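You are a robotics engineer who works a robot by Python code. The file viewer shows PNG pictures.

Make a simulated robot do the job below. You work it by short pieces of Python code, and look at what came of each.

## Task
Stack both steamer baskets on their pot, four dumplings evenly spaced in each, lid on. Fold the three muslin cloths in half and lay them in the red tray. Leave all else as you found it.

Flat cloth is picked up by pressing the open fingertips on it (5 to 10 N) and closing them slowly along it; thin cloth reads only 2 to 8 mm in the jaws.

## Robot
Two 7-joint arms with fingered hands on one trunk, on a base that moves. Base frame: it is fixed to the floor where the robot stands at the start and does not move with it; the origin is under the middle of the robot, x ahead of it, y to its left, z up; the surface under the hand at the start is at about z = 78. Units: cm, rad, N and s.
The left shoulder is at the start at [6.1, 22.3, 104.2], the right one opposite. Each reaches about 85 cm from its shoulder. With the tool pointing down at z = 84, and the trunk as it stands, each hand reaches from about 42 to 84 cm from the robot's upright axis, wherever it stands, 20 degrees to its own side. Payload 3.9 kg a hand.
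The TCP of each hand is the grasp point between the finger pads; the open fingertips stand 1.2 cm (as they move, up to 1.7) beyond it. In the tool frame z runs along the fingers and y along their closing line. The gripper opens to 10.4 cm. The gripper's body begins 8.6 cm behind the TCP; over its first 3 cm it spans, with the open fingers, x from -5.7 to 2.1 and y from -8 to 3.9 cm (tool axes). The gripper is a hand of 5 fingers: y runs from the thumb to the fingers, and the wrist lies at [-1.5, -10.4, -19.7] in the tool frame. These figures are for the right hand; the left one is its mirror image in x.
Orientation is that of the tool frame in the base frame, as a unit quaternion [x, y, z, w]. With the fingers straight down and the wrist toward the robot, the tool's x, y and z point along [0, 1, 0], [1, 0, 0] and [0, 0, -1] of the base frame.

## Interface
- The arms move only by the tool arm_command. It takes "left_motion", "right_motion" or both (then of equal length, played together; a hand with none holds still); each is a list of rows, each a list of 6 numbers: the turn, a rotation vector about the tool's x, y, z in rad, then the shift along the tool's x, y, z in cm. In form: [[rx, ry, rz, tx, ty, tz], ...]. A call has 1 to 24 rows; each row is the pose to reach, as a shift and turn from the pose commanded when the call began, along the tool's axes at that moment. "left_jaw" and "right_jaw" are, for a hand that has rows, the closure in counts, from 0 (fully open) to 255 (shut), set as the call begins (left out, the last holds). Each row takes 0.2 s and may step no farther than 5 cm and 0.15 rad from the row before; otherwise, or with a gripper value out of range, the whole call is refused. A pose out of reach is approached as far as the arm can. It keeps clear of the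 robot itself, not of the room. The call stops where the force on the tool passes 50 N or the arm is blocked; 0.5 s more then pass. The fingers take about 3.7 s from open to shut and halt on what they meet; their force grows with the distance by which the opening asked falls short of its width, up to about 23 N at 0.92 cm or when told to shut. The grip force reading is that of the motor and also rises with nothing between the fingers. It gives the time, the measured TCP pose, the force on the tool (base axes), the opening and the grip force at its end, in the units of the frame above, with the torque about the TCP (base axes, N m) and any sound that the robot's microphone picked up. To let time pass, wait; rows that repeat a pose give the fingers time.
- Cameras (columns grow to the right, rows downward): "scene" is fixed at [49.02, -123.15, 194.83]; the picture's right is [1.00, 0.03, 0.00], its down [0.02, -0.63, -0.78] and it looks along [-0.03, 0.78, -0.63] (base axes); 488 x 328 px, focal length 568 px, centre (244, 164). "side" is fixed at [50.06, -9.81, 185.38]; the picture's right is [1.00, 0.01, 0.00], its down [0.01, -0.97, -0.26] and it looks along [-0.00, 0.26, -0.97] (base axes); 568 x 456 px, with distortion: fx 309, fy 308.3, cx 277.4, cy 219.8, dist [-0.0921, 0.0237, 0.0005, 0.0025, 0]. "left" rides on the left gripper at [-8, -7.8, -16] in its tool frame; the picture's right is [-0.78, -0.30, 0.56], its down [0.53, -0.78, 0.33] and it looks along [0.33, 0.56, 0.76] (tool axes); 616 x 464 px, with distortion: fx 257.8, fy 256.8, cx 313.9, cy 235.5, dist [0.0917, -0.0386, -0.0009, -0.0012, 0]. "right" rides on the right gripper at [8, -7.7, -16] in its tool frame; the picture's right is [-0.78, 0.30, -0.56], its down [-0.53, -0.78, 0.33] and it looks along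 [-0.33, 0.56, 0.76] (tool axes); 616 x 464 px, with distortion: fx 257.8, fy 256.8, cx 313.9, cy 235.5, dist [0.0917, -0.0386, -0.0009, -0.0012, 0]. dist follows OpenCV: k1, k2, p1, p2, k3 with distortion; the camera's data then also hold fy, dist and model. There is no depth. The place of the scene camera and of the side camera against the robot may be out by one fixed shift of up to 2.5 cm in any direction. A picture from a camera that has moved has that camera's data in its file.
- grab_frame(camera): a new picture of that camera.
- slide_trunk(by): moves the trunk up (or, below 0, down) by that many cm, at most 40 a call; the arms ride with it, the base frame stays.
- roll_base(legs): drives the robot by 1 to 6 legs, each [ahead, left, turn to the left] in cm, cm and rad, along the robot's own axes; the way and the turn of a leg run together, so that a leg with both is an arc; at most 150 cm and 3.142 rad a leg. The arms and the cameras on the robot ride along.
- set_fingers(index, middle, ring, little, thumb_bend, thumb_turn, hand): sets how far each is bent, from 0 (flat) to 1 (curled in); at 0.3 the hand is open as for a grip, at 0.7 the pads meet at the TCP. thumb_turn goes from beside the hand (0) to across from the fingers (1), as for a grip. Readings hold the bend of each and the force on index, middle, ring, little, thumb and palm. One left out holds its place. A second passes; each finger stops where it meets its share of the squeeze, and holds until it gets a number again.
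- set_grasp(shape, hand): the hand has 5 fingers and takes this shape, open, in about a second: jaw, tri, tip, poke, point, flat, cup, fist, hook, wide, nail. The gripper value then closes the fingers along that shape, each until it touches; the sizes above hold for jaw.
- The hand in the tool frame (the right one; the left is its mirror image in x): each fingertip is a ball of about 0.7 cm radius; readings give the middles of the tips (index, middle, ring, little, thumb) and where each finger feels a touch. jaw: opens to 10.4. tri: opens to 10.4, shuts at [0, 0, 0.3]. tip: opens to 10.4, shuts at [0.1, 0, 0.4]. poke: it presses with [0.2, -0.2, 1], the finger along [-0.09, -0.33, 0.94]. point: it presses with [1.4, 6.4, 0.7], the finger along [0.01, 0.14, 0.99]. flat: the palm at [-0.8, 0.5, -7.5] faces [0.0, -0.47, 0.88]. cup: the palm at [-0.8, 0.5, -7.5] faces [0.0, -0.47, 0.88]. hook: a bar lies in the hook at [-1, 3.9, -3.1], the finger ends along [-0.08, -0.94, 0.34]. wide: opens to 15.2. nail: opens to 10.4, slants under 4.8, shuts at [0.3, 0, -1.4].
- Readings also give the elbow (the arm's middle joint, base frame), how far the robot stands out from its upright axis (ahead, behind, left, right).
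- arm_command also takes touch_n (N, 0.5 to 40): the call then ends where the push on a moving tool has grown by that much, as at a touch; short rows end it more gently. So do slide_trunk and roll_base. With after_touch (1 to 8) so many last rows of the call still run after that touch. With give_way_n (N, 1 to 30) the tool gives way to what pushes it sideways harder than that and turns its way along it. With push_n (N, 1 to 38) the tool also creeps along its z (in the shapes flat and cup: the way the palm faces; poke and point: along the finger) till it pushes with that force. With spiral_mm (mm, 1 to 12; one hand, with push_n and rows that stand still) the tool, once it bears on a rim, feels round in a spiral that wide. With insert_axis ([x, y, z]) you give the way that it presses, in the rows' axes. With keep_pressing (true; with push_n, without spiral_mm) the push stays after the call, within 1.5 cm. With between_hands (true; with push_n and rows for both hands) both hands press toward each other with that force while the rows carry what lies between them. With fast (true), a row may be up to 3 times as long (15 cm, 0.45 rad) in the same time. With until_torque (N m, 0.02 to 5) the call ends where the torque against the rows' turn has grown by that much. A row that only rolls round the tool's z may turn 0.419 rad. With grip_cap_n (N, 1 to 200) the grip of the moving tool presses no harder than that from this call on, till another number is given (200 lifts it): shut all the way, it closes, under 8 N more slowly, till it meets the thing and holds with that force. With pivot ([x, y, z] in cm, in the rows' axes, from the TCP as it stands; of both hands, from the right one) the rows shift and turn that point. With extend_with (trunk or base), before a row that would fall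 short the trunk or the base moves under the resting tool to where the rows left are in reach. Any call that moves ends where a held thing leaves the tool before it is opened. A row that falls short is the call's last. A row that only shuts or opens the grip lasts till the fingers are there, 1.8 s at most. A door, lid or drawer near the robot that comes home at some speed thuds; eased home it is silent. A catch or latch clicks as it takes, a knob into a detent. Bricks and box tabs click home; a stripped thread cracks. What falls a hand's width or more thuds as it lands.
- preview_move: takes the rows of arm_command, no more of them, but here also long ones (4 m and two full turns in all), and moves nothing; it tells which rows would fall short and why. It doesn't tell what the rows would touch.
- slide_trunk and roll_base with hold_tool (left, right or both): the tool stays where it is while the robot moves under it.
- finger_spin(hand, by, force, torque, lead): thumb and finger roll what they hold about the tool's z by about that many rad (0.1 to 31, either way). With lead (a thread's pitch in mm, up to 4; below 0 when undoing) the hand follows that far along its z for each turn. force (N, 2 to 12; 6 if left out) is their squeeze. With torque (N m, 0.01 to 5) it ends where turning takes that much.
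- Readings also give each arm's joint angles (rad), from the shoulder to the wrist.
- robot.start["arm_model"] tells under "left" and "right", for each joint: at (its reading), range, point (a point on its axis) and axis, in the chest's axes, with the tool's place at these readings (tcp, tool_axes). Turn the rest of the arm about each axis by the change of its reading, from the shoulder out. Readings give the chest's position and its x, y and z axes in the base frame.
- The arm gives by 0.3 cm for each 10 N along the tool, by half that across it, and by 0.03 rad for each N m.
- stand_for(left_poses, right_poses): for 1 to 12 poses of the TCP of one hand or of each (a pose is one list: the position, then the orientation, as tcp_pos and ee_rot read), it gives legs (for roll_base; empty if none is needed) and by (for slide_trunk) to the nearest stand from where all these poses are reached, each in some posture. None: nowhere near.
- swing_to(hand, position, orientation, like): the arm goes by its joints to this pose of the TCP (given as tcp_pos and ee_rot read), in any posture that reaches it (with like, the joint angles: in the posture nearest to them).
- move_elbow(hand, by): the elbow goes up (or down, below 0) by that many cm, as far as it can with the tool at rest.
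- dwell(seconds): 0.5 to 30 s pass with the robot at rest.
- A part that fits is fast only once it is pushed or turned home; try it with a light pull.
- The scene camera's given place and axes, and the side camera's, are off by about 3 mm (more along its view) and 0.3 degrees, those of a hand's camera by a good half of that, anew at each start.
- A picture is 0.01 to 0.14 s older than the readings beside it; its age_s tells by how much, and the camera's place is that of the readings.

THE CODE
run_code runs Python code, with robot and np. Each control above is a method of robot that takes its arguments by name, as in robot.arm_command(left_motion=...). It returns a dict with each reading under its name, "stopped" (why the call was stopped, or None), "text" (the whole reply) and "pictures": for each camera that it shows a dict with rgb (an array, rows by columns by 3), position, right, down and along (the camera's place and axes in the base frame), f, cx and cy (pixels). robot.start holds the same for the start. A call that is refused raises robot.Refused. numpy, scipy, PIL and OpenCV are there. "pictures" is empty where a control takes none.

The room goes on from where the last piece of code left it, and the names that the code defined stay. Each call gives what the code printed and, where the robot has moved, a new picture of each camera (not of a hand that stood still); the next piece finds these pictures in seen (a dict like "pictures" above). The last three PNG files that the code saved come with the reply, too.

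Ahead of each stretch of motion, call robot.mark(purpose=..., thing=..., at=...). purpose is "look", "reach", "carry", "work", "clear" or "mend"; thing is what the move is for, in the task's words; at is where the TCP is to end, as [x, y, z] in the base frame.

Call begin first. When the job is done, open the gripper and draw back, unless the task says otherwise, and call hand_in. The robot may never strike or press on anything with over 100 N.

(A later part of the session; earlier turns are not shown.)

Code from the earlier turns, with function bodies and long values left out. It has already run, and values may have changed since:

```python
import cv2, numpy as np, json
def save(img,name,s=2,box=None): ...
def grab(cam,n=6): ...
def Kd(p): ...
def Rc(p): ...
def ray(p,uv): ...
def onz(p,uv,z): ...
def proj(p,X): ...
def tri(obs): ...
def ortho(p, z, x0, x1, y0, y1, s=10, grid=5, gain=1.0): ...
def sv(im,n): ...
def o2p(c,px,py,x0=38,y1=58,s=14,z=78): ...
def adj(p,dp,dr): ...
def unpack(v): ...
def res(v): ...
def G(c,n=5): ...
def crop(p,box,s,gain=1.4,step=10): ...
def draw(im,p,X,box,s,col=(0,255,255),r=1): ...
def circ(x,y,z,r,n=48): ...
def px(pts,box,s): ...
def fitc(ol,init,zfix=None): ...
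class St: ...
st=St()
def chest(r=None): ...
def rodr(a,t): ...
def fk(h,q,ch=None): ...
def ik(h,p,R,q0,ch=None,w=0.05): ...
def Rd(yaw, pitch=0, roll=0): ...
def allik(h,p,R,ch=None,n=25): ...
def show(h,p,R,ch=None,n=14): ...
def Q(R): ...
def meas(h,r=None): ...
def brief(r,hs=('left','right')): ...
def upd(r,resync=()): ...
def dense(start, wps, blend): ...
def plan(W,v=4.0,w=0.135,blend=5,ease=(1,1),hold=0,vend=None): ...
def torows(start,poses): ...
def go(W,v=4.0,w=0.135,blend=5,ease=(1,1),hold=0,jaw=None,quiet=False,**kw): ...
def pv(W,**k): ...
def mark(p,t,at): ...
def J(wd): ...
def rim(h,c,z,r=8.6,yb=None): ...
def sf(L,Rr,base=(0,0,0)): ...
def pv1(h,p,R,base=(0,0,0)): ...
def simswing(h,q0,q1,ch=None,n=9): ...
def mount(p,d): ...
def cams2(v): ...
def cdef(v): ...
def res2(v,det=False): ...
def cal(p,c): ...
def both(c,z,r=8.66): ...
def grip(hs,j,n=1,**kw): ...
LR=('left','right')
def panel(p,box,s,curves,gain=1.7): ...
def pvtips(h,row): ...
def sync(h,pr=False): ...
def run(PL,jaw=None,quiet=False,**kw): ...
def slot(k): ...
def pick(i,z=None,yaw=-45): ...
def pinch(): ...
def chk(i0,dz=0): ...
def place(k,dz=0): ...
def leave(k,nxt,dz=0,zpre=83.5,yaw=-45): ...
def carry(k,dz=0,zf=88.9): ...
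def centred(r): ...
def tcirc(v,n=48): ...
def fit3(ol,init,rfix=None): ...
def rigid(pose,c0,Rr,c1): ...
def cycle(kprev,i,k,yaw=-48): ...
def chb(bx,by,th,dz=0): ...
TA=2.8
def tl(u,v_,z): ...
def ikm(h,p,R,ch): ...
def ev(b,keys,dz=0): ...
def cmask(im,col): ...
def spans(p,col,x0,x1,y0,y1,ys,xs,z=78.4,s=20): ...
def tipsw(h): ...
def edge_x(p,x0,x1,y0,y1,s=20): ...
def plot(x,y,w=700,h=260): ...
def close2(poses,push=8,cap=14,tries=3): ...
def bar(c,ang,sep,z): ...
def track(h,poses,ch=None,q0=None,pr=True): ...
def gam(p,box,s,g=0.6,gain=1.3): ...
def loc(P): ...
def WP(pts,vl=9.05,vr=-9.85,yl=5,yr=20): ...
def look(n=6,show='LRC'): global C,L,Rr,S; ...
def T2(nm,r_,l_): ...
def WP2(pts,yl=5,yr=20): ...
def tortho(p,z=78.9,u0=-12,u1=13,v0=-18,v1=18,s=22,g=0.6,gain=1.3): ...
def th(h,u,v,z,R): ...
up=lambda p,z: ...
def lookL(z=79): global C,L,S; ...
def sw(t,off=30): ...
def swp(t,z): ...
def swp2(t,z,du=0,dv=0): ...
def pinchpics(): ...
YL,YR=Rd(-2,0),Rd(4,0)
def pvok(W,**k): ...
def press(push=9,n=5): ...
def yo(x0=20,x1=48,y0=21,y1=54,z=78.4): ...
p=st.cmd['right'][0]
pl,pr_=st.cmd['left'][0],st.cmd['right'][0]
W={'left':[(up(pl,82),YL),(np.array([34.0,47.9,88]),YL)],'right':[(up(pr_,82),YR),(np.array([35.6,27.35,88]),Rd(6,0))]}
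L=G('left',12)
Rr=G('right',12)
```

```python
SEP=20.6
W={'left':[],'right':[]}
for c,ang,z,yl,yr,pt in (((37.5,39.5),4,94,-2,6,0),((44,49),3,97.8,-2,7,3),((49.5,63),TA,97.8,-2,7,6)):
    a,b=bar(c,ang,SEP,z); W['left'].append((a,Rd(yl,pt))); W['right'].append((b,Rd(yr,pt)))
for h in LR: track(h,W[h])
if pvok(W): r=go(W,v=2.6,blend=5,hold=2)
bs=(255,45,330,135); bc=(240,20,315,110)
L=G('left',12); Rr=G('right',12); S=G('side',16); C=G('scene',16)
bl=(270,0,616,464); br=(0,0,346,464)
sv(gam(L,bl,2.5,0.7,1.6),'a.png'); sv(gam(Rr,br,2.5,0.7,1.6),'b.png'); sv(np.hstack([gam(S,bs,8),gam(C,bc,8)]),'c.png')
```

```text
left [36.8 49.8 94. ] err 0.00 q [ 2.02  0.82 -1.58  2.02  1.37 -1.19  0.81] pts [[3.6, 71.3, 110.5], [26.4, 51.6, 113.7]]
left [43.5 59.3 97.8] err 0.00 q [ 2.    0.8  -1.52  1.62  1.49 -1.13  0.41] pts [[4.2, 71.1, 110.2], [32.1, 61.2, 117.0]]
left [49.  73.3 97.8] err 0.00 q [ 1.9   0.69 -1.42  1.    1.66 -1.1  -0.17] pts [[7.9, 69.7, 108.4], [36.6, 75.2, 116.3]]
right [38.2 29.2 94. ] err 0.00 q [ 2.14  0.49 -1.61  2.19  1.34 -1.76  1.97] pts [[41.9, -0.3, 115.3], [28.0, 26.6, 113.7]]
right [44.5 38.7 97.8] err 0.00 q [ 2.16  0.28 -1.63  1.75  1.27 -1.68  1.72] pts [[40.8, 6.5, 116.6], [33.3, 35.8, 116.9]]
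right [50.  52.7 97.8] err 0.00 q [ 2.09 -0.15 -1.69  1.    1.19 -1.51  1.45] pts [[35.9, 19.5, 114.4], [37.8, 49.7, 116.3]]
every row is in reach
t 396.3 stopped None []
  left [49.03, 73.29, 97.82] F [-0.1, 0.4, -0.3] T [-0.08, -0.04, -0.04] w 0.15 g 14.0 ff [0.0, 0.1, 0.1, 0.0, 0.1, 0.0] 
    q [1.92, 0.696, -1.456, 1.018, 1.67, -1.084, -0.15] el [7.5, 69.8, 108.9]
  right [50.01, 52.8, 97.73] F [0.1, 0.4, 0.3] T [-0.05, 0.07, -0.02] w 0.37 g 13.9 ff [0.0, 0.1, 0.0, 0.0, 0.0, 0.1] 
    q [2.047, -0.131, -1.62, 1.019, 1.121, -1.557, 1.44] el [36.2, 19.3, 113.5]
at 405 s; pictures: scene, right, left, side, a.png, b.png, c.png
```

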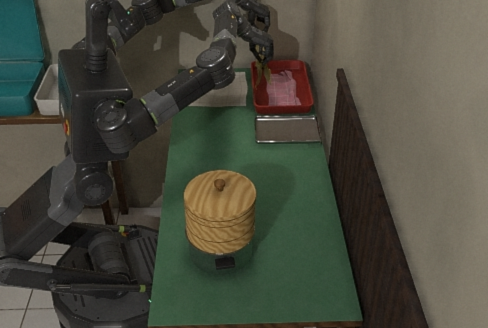

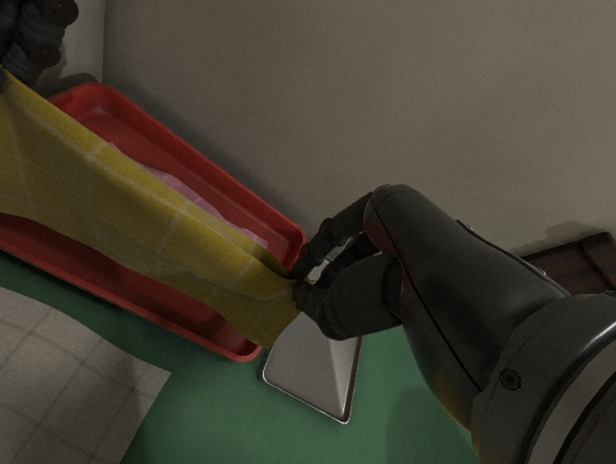

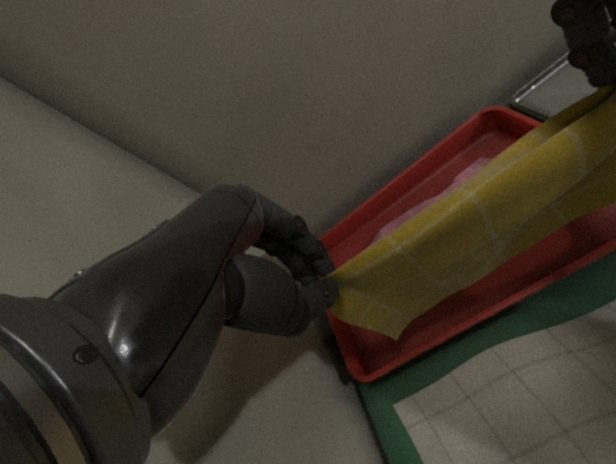

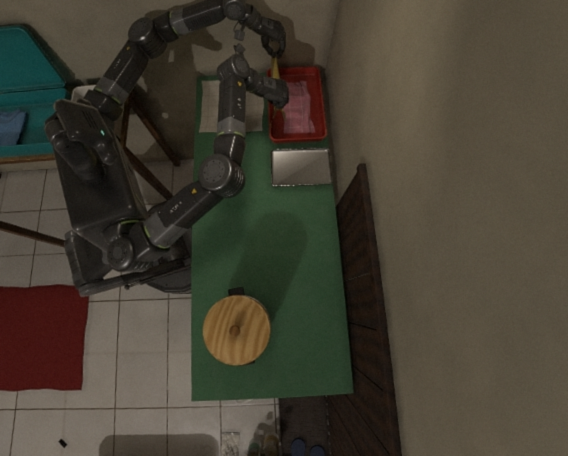

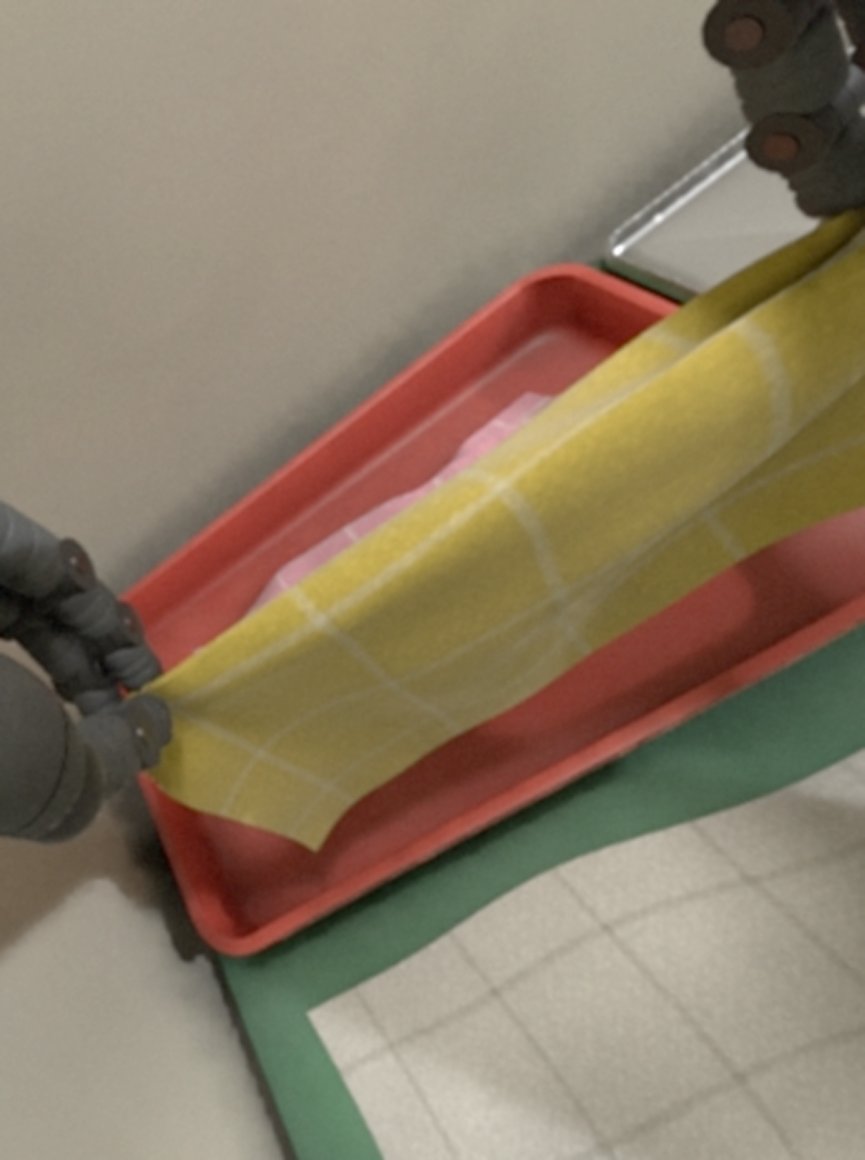

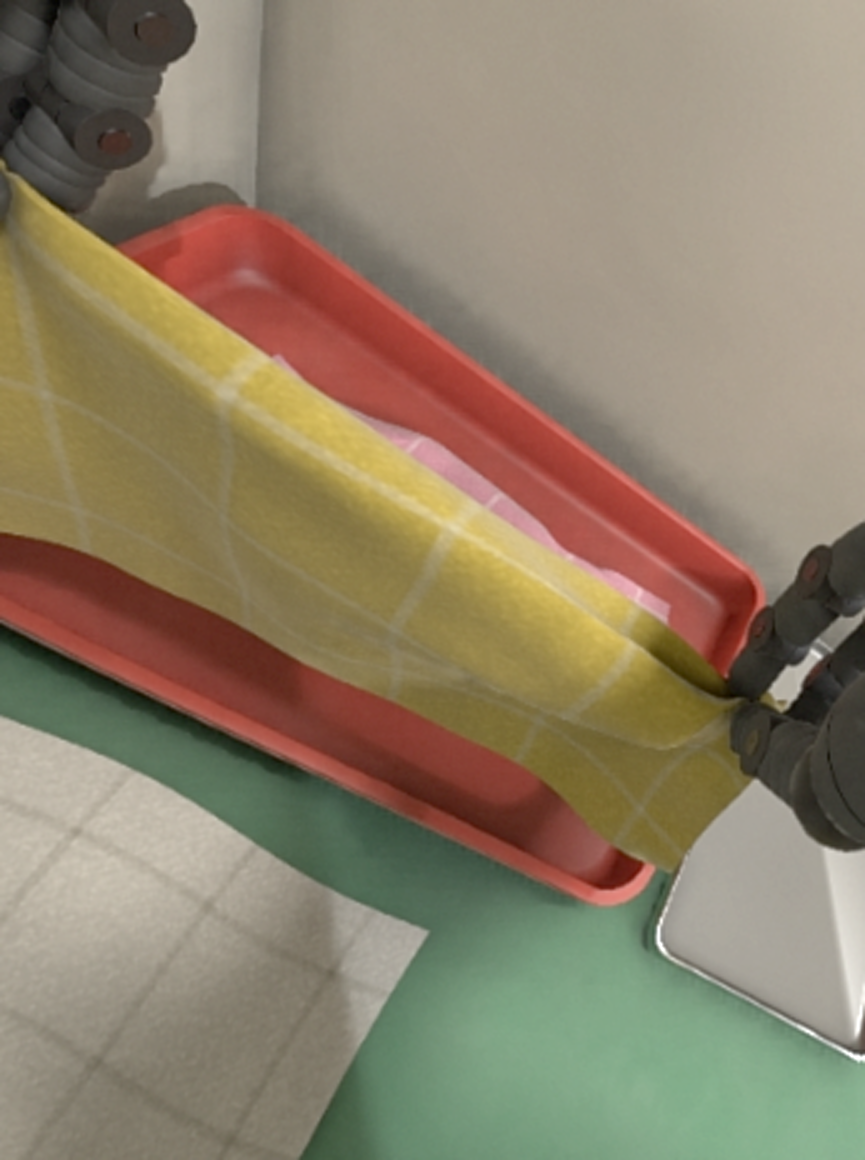

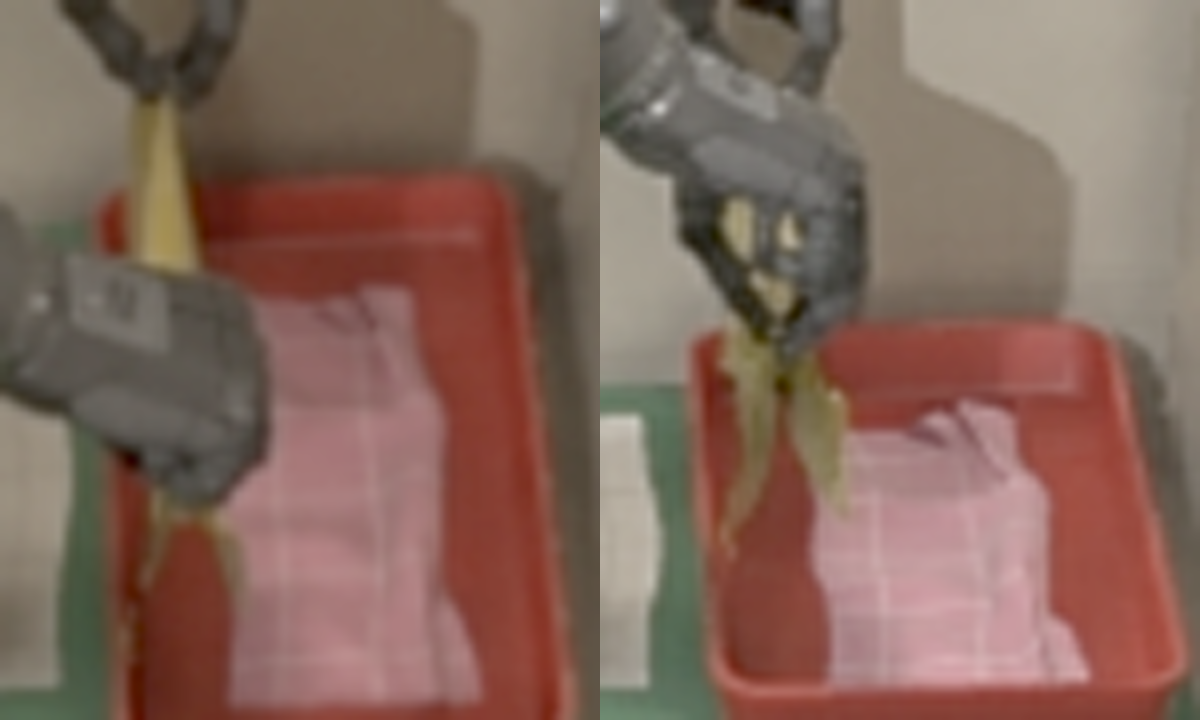

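```python
def T2(nm,r_,l_,s=2.5):
    X,e=tri([(Rr,px(r_,br,s)),(L,px(l_,bl,s))]); print(nm,loc(X),np.round(np.abs(e).max(),1))
print(loc([st.cmd['left'][0],st.cmd['right'][0]]))
T2('near+10',(88,552),(352,802)); T2('near+5',(248,628),(458,732)); T2('near0',(392,698),(590,652)); T2('near-5',(520,762),(742,560))
T2('mid+5',(230,398),(320,622)); T2('mid0',(457,528),(497,487)); T2('mid-5',(630,642),(742,322))
X,e=tri([(S,px((128,655),bs,8)),(C,px((130,555),bc,8)),(Rr,px((672,872),br,2.5))]); print('nearR',loc(X),e)
X,e=tri([(S,px((238,620),bs,8)),(C,px((243,520),bc,8))]); print('farR',loc(X),e)
for z in (84,85,86): print('nearL',loc(onz(L,px([(318,853)],bl,2.5),z)))
sv(np.hstack([gam(S,(262,95,295,135),18,0.7,1.6),gam(C,(248,55,281,95),18,0.7,1.6)]),'c.png')
```

```text
[[ -7.5   8.8  97.8]
 [ -7.5 -11.8  97.8]]
near+10 [[-8.9  6.8 85. ]] 0.1
near+5 [[-8.8  1.9 85.7]] 0.1
near0 [[-8.9 -3.1 86.7]] 0.2
near-5 [[-8.7 -8.1 86.7]] 0.5
mid+5 [[-8.6  2.7 97.5]] 0.4
mid0 [[-8.4 -2.3 97.9]] 0.3
mid-5 [[-8.8 -7.1 98.6]] 0.0
nearR [[-10.1 -14.9  88.3]] [array([0.3, 0.3]), array([ 0.1, -0.3]), array([-1. ,  1.3])]
farR [[ -5.2 -13.8  89.3]] [array([0.3, 0. ]), array([-0.3, -0. ])]
nearL [[-9.7  9.3 84. ]]
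nearL [[-9.9  9.  85. ]]
nearL [[-10.2   8.8  86. ]]
at 405 s; pictures: c.png
```

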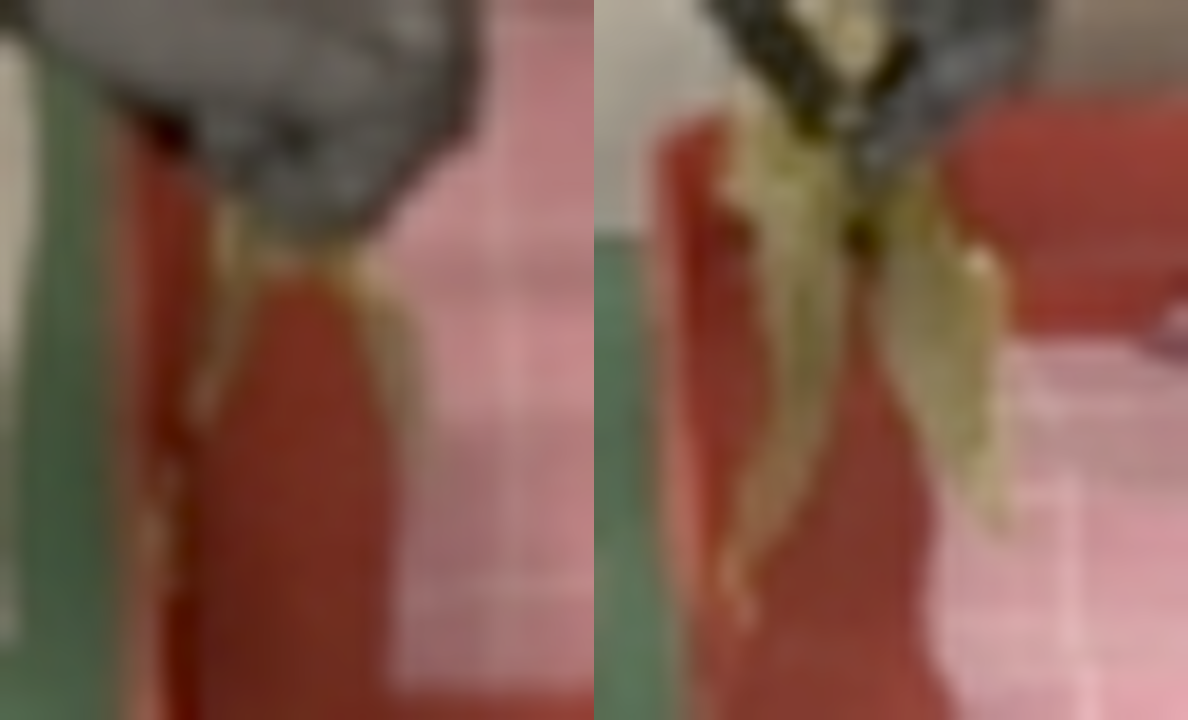

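```python
def WP3(pts,yl=-2,yr=7):
    return {'left':[(tl(*p[0]),Rd(yl,p[2])) for p in pts],'right':[(tl(*p[1]),Rd(yr,p[2])) for p in pts]}
W=WP3([((-1,9.8,97.6),(-1,-10.7,95.8),17),((5.5,10.2,95.3),(5.5,-10.15,92.3),28)])
Wf=WP3([((-1,9.8,97.6),(-1,-10.7,95.8),17),((5.5,10.2,95.3),(5.5,-10.15,92.3),28),((2,10.2,91.5),(2,-10.15,88.5),22),((-3,10.2,86),(-1,-10.15,84.5),10),((-5,10.2,81),(-2.5,-10.2,81),0)])
for h in LR: track(h,Wf[h])
if pvok(Wf):
    mark('carry','yellow muslin cloth',tl(-5,10.2,81))
    r=go(W,v=2.2,blend=4,hold=2)
    bs=(262,55,337,145); bc=(245,30,320,120)
    def look2():
        global L,Rr,S,C
        L=G('left',10); Rr=G('right',10); S=G('side',16); C=G('scene',16)
        sv(gam(L,bl,2.5,0.7,1.6),'a.png'); sv(gam(Rr,br,2.5,0.7,1.6),'b.png'); sv(np.hstack([gam(S,bs,8),gam(C,bc,8)]),'c.png')
    look2()
```

```text
left [55.4 74.6 97.6] err 0.00 q [ 1.84  0.57 -1.37  0.78  1.73 -0.89 -0.34] pts [[11.5, 67.9, 107.0], [39.7, 76.7, 113.4]]
left [61.9 75.4 95.3] err 0.01 q [ 1.75  0.34 -1.18  0.35  1.88 -0.73 -0.75] pts [[17.1, 62.9, 104.7], [43.5, 77.5, 107.8]]
left [58.4 75.2 91.5] err 0.00 q [ 1.7   0.51 -1.3   0.67  1.78 -0.72 -0.51] pts [[13.1, 66.7, 103.0], [41.4, 77.3, 105.9]]
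left [53.4 74.9 86. ] err 0.00 q [ 1.68  0.6  -1.41  0.83  1.7  -0.83 -0.34] pts [[10.7, 68.5, 102.5], [39.8, 76.9, 103.6]]
left [51.4 74.8 81. ] err 0.00 q [ 1.66  0.54 -1.47  0.73  1.69 -0.93 -0.36] pts [[12.2, 67.3, 101.6], [41.0, 76.7, 100.7]]
right [56.4 54.2 95.8] err 0.00 q [ 1.99 -0.17 -1.74  0.89  0.95 -1.39  1.45] pts [[36.1, 20.8, 111.3], [41.0, 50.8, 111.6]]
right [62.9 55.  92.3] err 0.00 q [ 1.88 -0.23 -1.88  0.69  0.76 -1.19  1.52] pts [[35.5, 22.6, 107.6], [44.7, 51.3, 104.8]]
right [59.4 54.9 88.5] err 0.00 q [ 1.85 -0.21 -1.86  0.81  0.81 -1.26  1.56] pts [[36.1, 22.0, 106.8], [42.6, 51.3, 102.9]]
right [56.4 54.7 84.5] err 0.00 q [ 1.8  -0.22 -1.78  0.77  0.94 -1.28  1.46] pts [[36.0, 22.2, 105.3], [43.0, 51.5, 102.1]]
right [54.9 54.6 81. ] err 0.00 q [ 1.74 -0.26 -1.71  0.63  1.05 -1.27  1.32] pts [[35.1, 23.2, 103.4], [44.7, 51.8, 100.7]]
every row is in reach
t 407.6 stopped None []
  left [62.13, 75.49, 95.27] F [0.0, -0.1, -0.3] T [-0.06, -0.04, -0.07] w 0.13 g 14.1 ff [0.1, 0.1, 0.1, 0.0, 0.1, 0.0] 
    q [1.754, 0.321, -1.154, 0.323, 1.859, -0.74, -0.764] el [17.2, 62.4, 105.0]
  right [62.89, 55.1, 92.28] F [-0.1, 1.1, 0.2] T [-0.04, 0.03, -0.05] w 0.37 g 14.1 ff [0.0, 0.0, 0.0, 0.0, 0.1, 0.1] 
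    q [1.813, -0.213, -1.681, 0.707, 0.579, -1.244, 1.452] el [35.8, 22.0, 105.8]
at 428 s; pictures: scene, right, left, side, a.png, b.png, c.png
```

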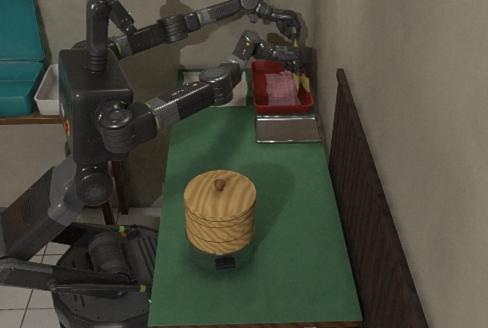

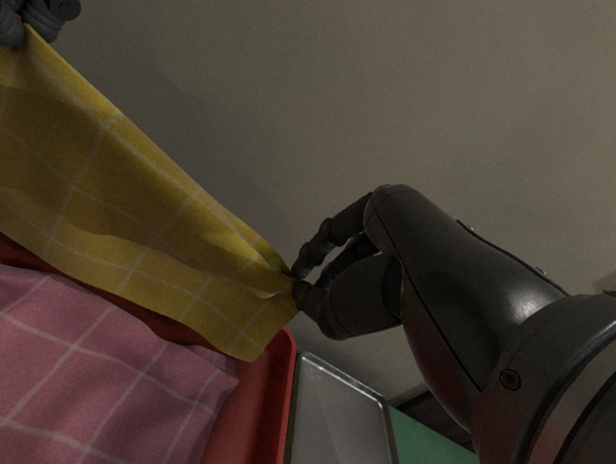

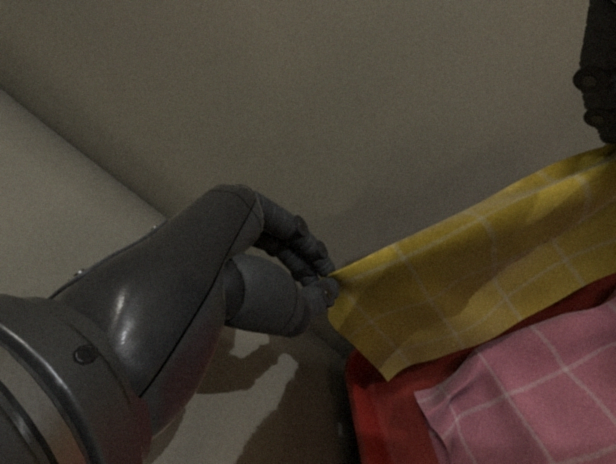

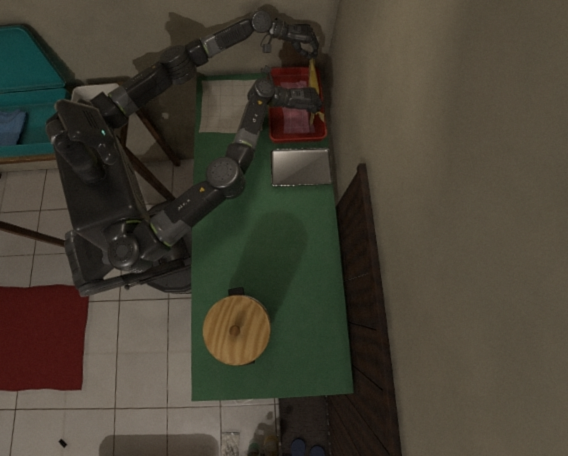

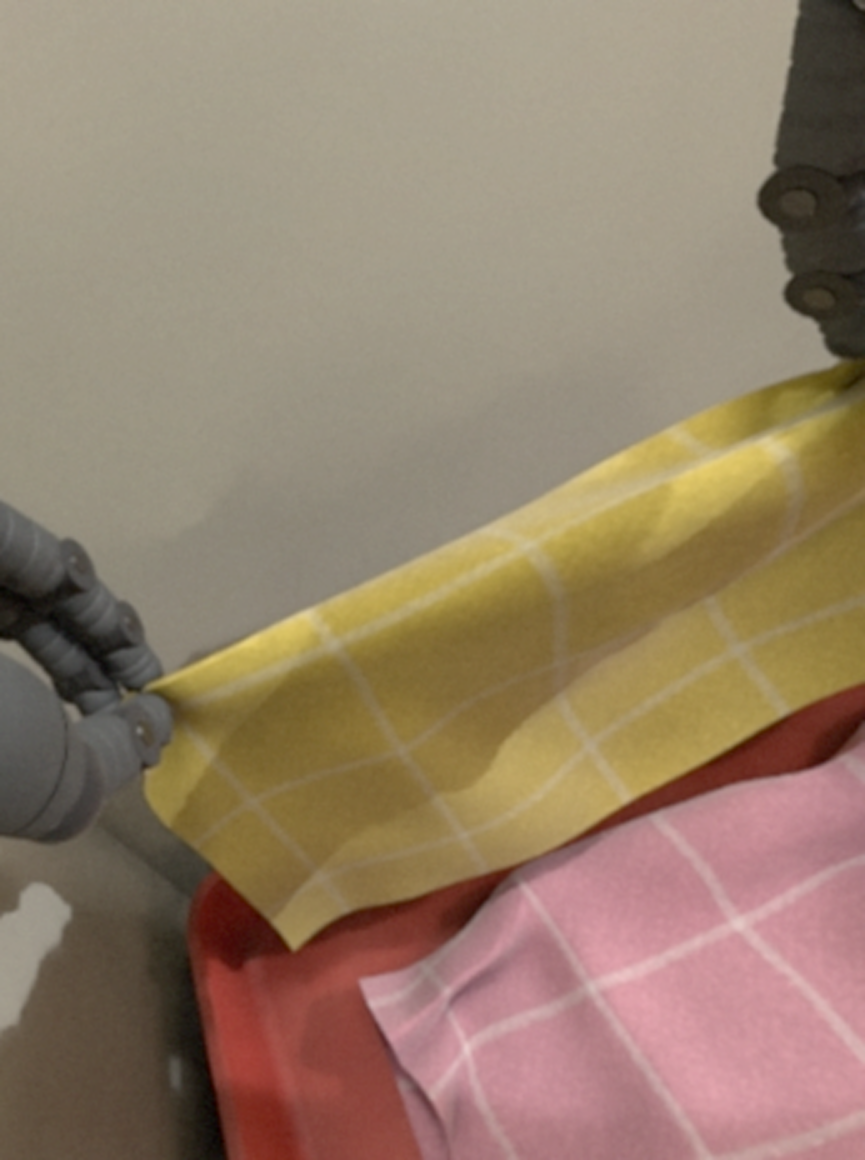

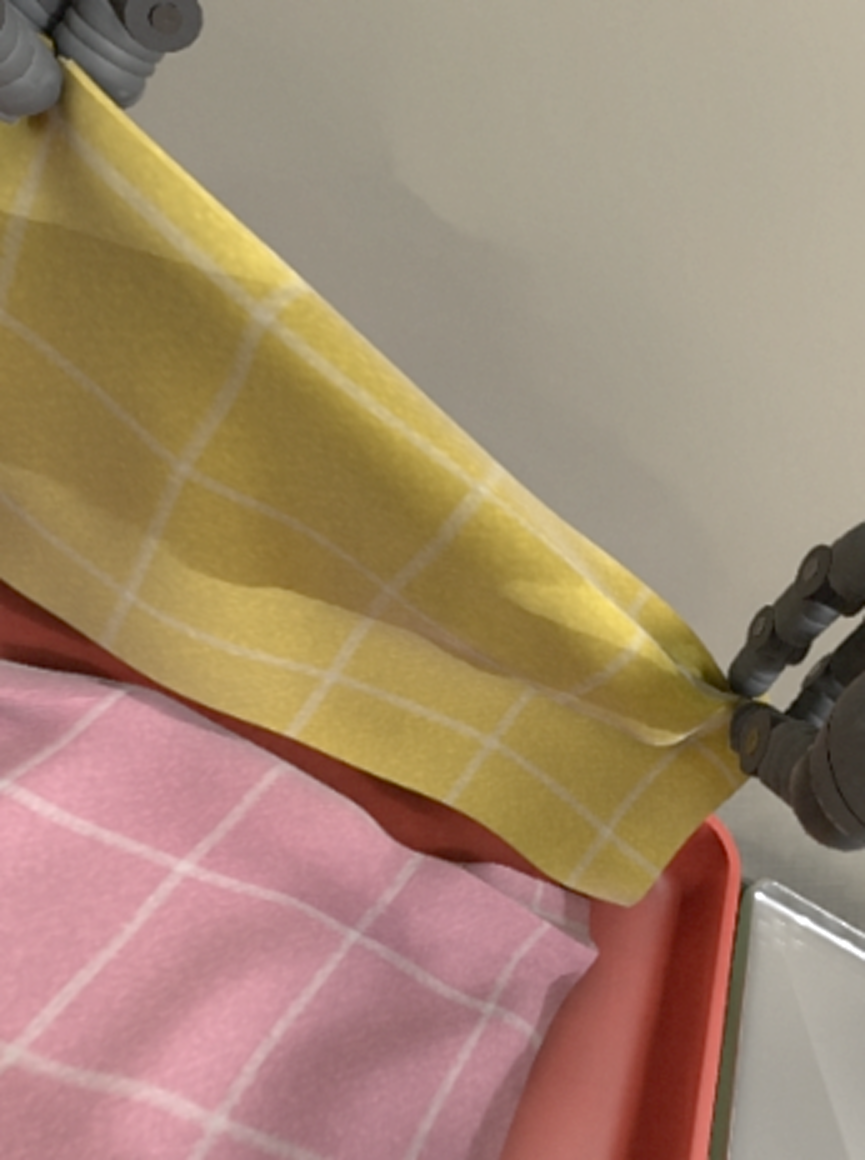

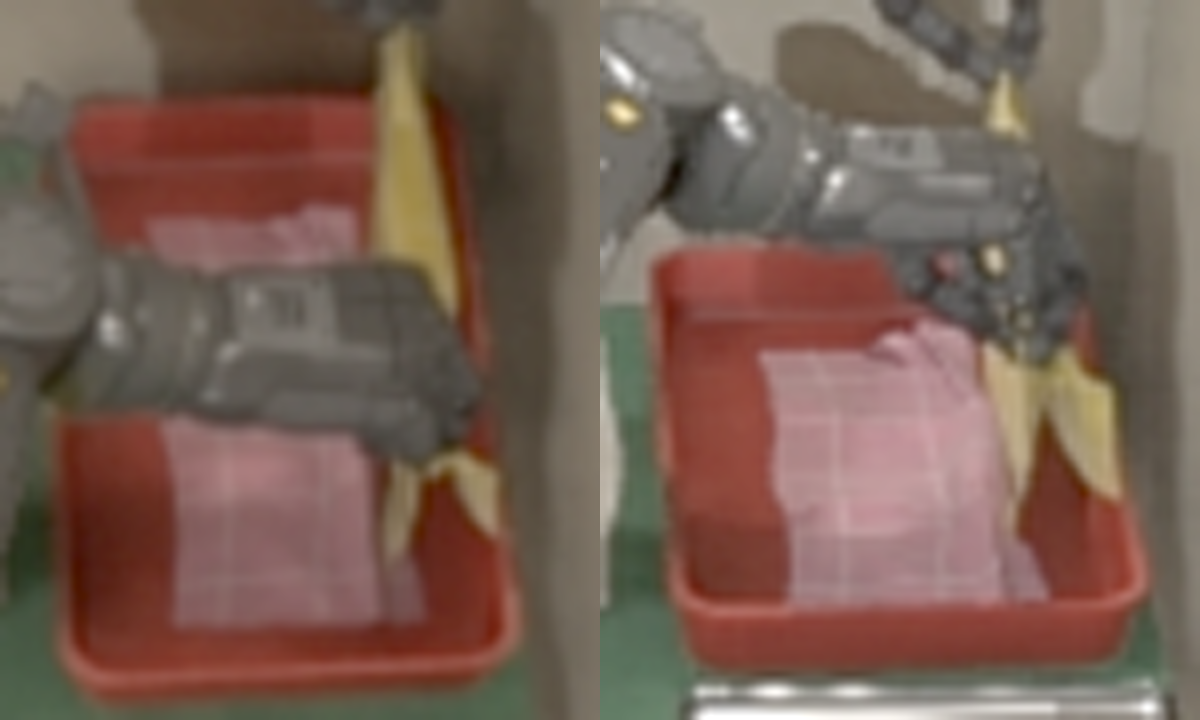

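```python
T2('near+5',(108,648),(487,872)); T2('near0',(292,737),(628,802)); T2('near-5',(447,805),(787,717))
X,e=tri([(S,px((392,578),bs,8)),(C,px((405,565),bc,8)),(Rr,px((630,906),br,2.5))]); print('nearR',loc(X),e)
X,e=tri([(S,px((497,540),bs,8)),(C,px((520,503),bc,8))]); print('farR',loc(X),e)
for z in (82,83): print('nearL',loc(onz(L,px([(295,952),(352,912)],bl,2.5),z)))
T2('pink+5',(125,688),(517,880)); T2('pink0',(280,765),(653,812)); T2('pink-5',(418,857),(845,757))
```

```text
near+5 [[ 4.8  5.1 82.4]] 0.4
near0 [[ 5.3  0.2 81.8]] 0.6
near-5 [[ 5.3 -4.7 82.1]] 0.6
nearR [[  4.9 -11.9  81.9]] [array([-0.3,  0.8]), array([ 1.1, -1.2]), array([-2.7,  3.7])]
farR [[  9.7 -11.   84.1]] [array([-0.1,  0. ]), array([ 0.1, -0. ])]
nearL [[ 5.5 12.6 82. ]
 [ 5.8  9.9 82. ]]
nearL [[ 4.8 12.2 83. ]
 [ 5.2  9.7 83. ]]
pink+5 [[ 5.1  4.5 80.8]] 0.2
pink0 [[ 4.7 -0.1 81.5]] 1.4
pink-5 [[ 3.9 -4.9 81.4]] 0.2
at 428 s; pictures: none, as the robot has not moved
```

```python
W=WP3([((5.4,10.2,93.9),(5.4,-10.15,90.9),28),((3.5,10.2,93.0),(3.5,-10.15,90.0),26),((1.4,10.2,92.2),(1.6,-10.15,89.4),23)])
if pvok(W):
    r=go(W,v=1.2,blend=1.5,hold=2)
    look2()
```

```text
every row is in reach
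t 433.4 stopped None []
  left [57.84, 75.2, 92.24] F [-0.1, 0.1, -0.3] T [-0.07, -0.02, -0.06] w 0.13 g 13.7 ff [0.0, 0.0, 0.1, 0.0, 0.0, 0.1] 
    q [1.71, 0.562, -1.337, 0.763, 1.778, -0.693, -0.445] el [11.6, 67.7, 103.3]
  right [58.98, 54.88, 89.37] F [0.3, 0.9, 0.6] T [-0.06, 0.13, -0.05] w 0.37 g 14.1 ff [0.1, 0.0, 0.0, 0.0, 0.0, 0.0] 
    q [1.758, -0.173, -1.599, 0.866, 0.55, -1.368, 1.48] el [36.7, 21.1, 104.2]
at 451 s; pictures: scene, right, left, side, a.png, b.png, c.png
```

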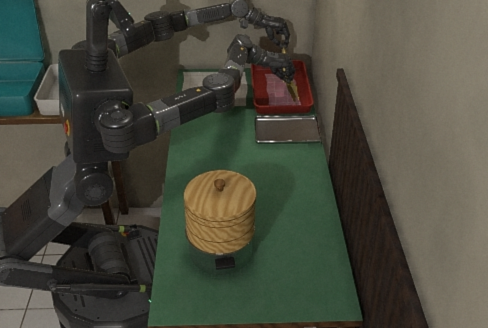

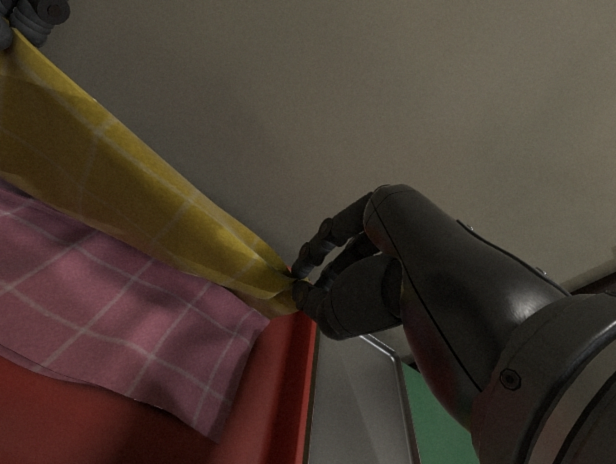

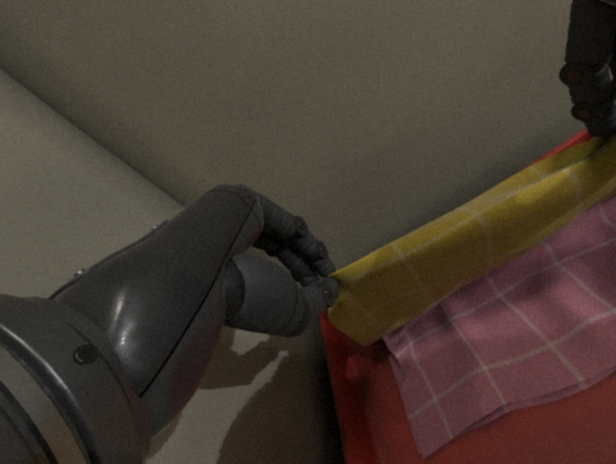

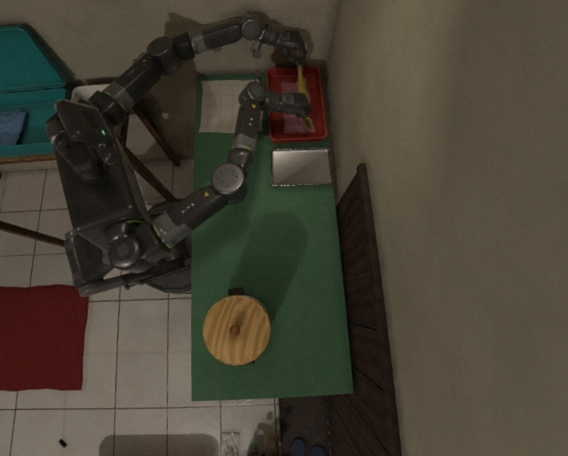

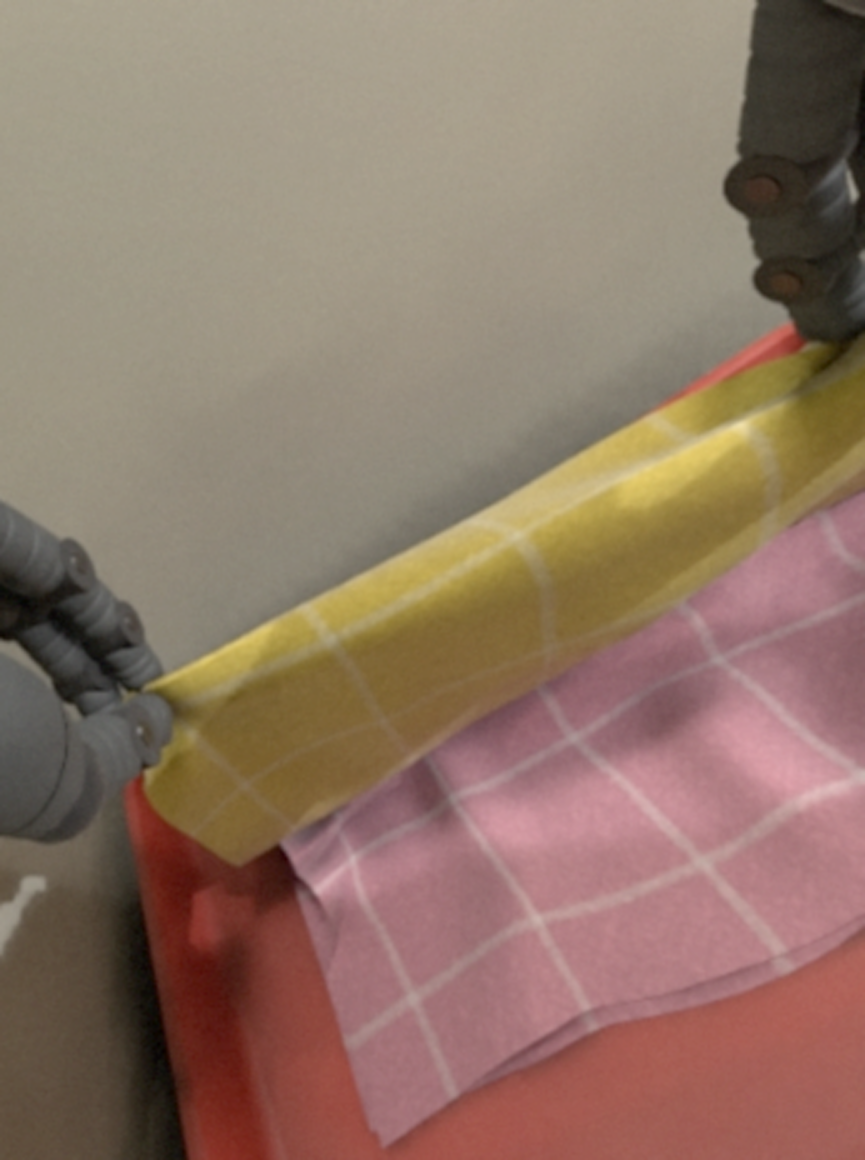

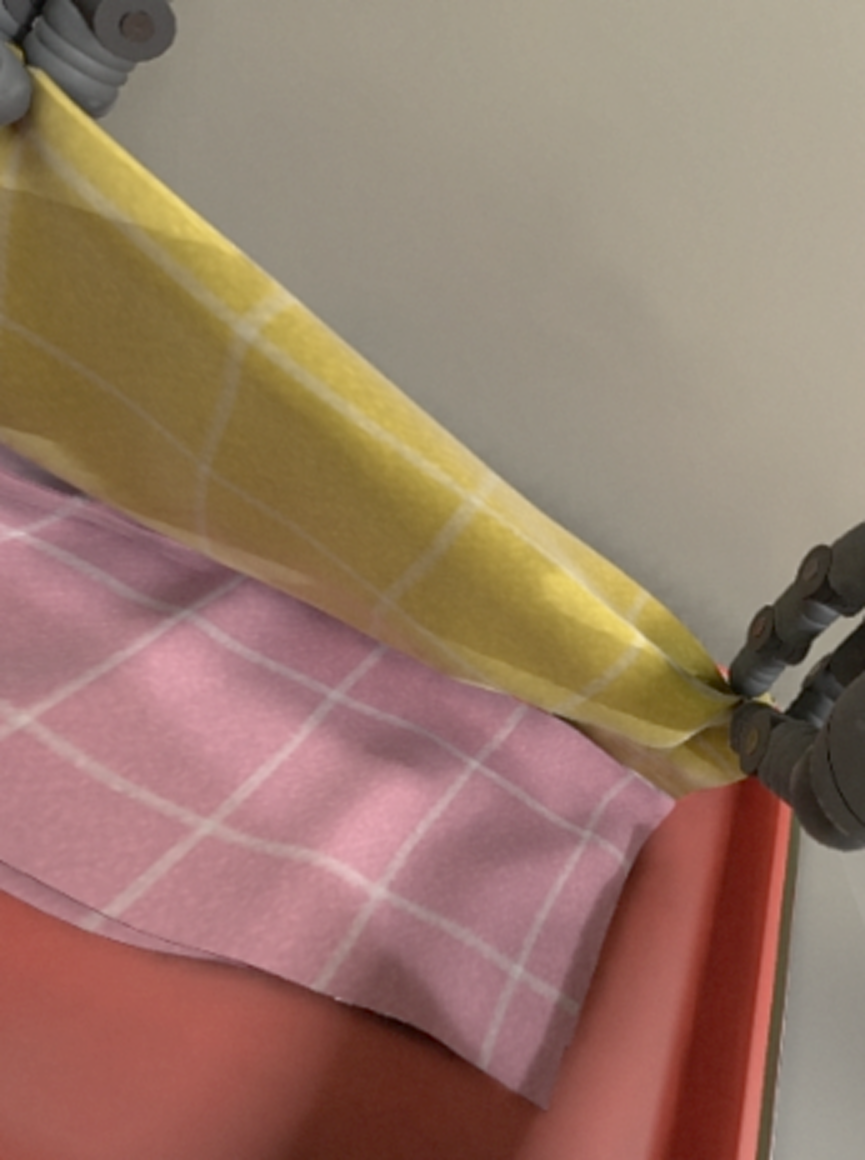

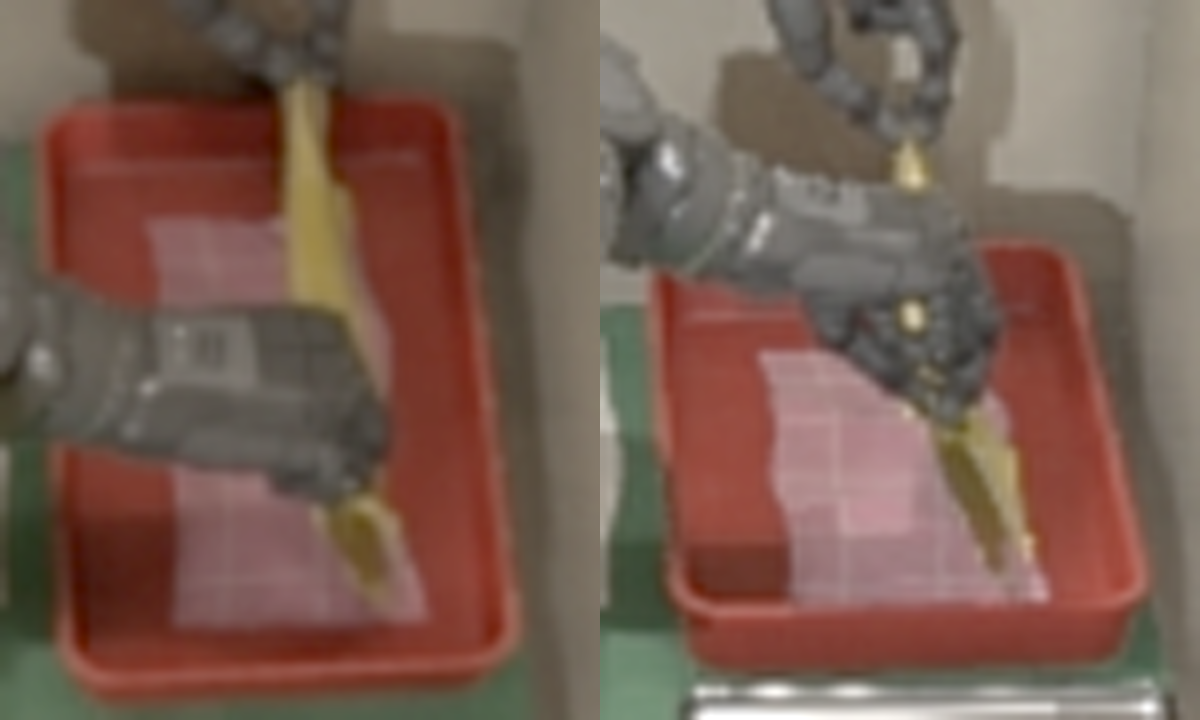

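```python
pts=[]
for thd,pt in ((32,19),(48,14),(64,9)):
    s_,c_=np.sin(np.radians(thd)),np.cos(np.radians(thd))
    pts.append(((4.7-10.3*s_,10.2,81.4+10.9*c_),(4.7-8.0*s_,-10.15,81.4+8.4*c_),pt))
print([np.round(p[:2],1).tolist() for p in pts])
W=WP3(pts)
if pvok(W):
    r=go(W,v=1.5,blend=2,hold=2)
    look2(); sv(np.hstack([tortho(L,81,-11,12,-18,17,22,0.7,1.6),tortho(Rr,81,-11,12,-18,17,22,0.7,1.6),tortho(S,81,-11,12,-18,17,22,0.7,1.6)]),'a.png')
```

```text
[[[-0.8, 10.2, 90.6], [0.5, -10.2, 88.5]], [[-3.0, 10.2, 88.7], [-1.2, -10.2, 87.0]], [[-4.6, 10.2, 86.2], [-2.5, -10.2, 85.1]]]
every row is in reach
t 456.9 stopped None []
  left [51.9, 74.86, 86.19] F [-0.1, 0.5, -0.1] T [-0.09, -0.03, -0.05] w 0.11 g 13.8 ff [0.0, 0.0, 0.0, 0.1, 0.1, 0.0] 
    q [1.696, 0.663, -1.435, 0.932, 1.674, -0.84, -0.278] el [8.9, 69.5, 102.9]
  right [54.94, 54.67, 85.06] F [-0.2, 0.6, 0.3] T [-0.08, 0.03, -0.05] w 0.37 g 13.7 ff [0.0, 0.1, 0.1, 0.1, 0.1, 0.0] 
    q [1.7, -0.187, -1.499, 0.845, 0.691, -1.424, 1.393] el [36.3, 21.4, 102.6]
at 462 s; pictures: scene, right, left, side, b.png, c.png, a.png
```

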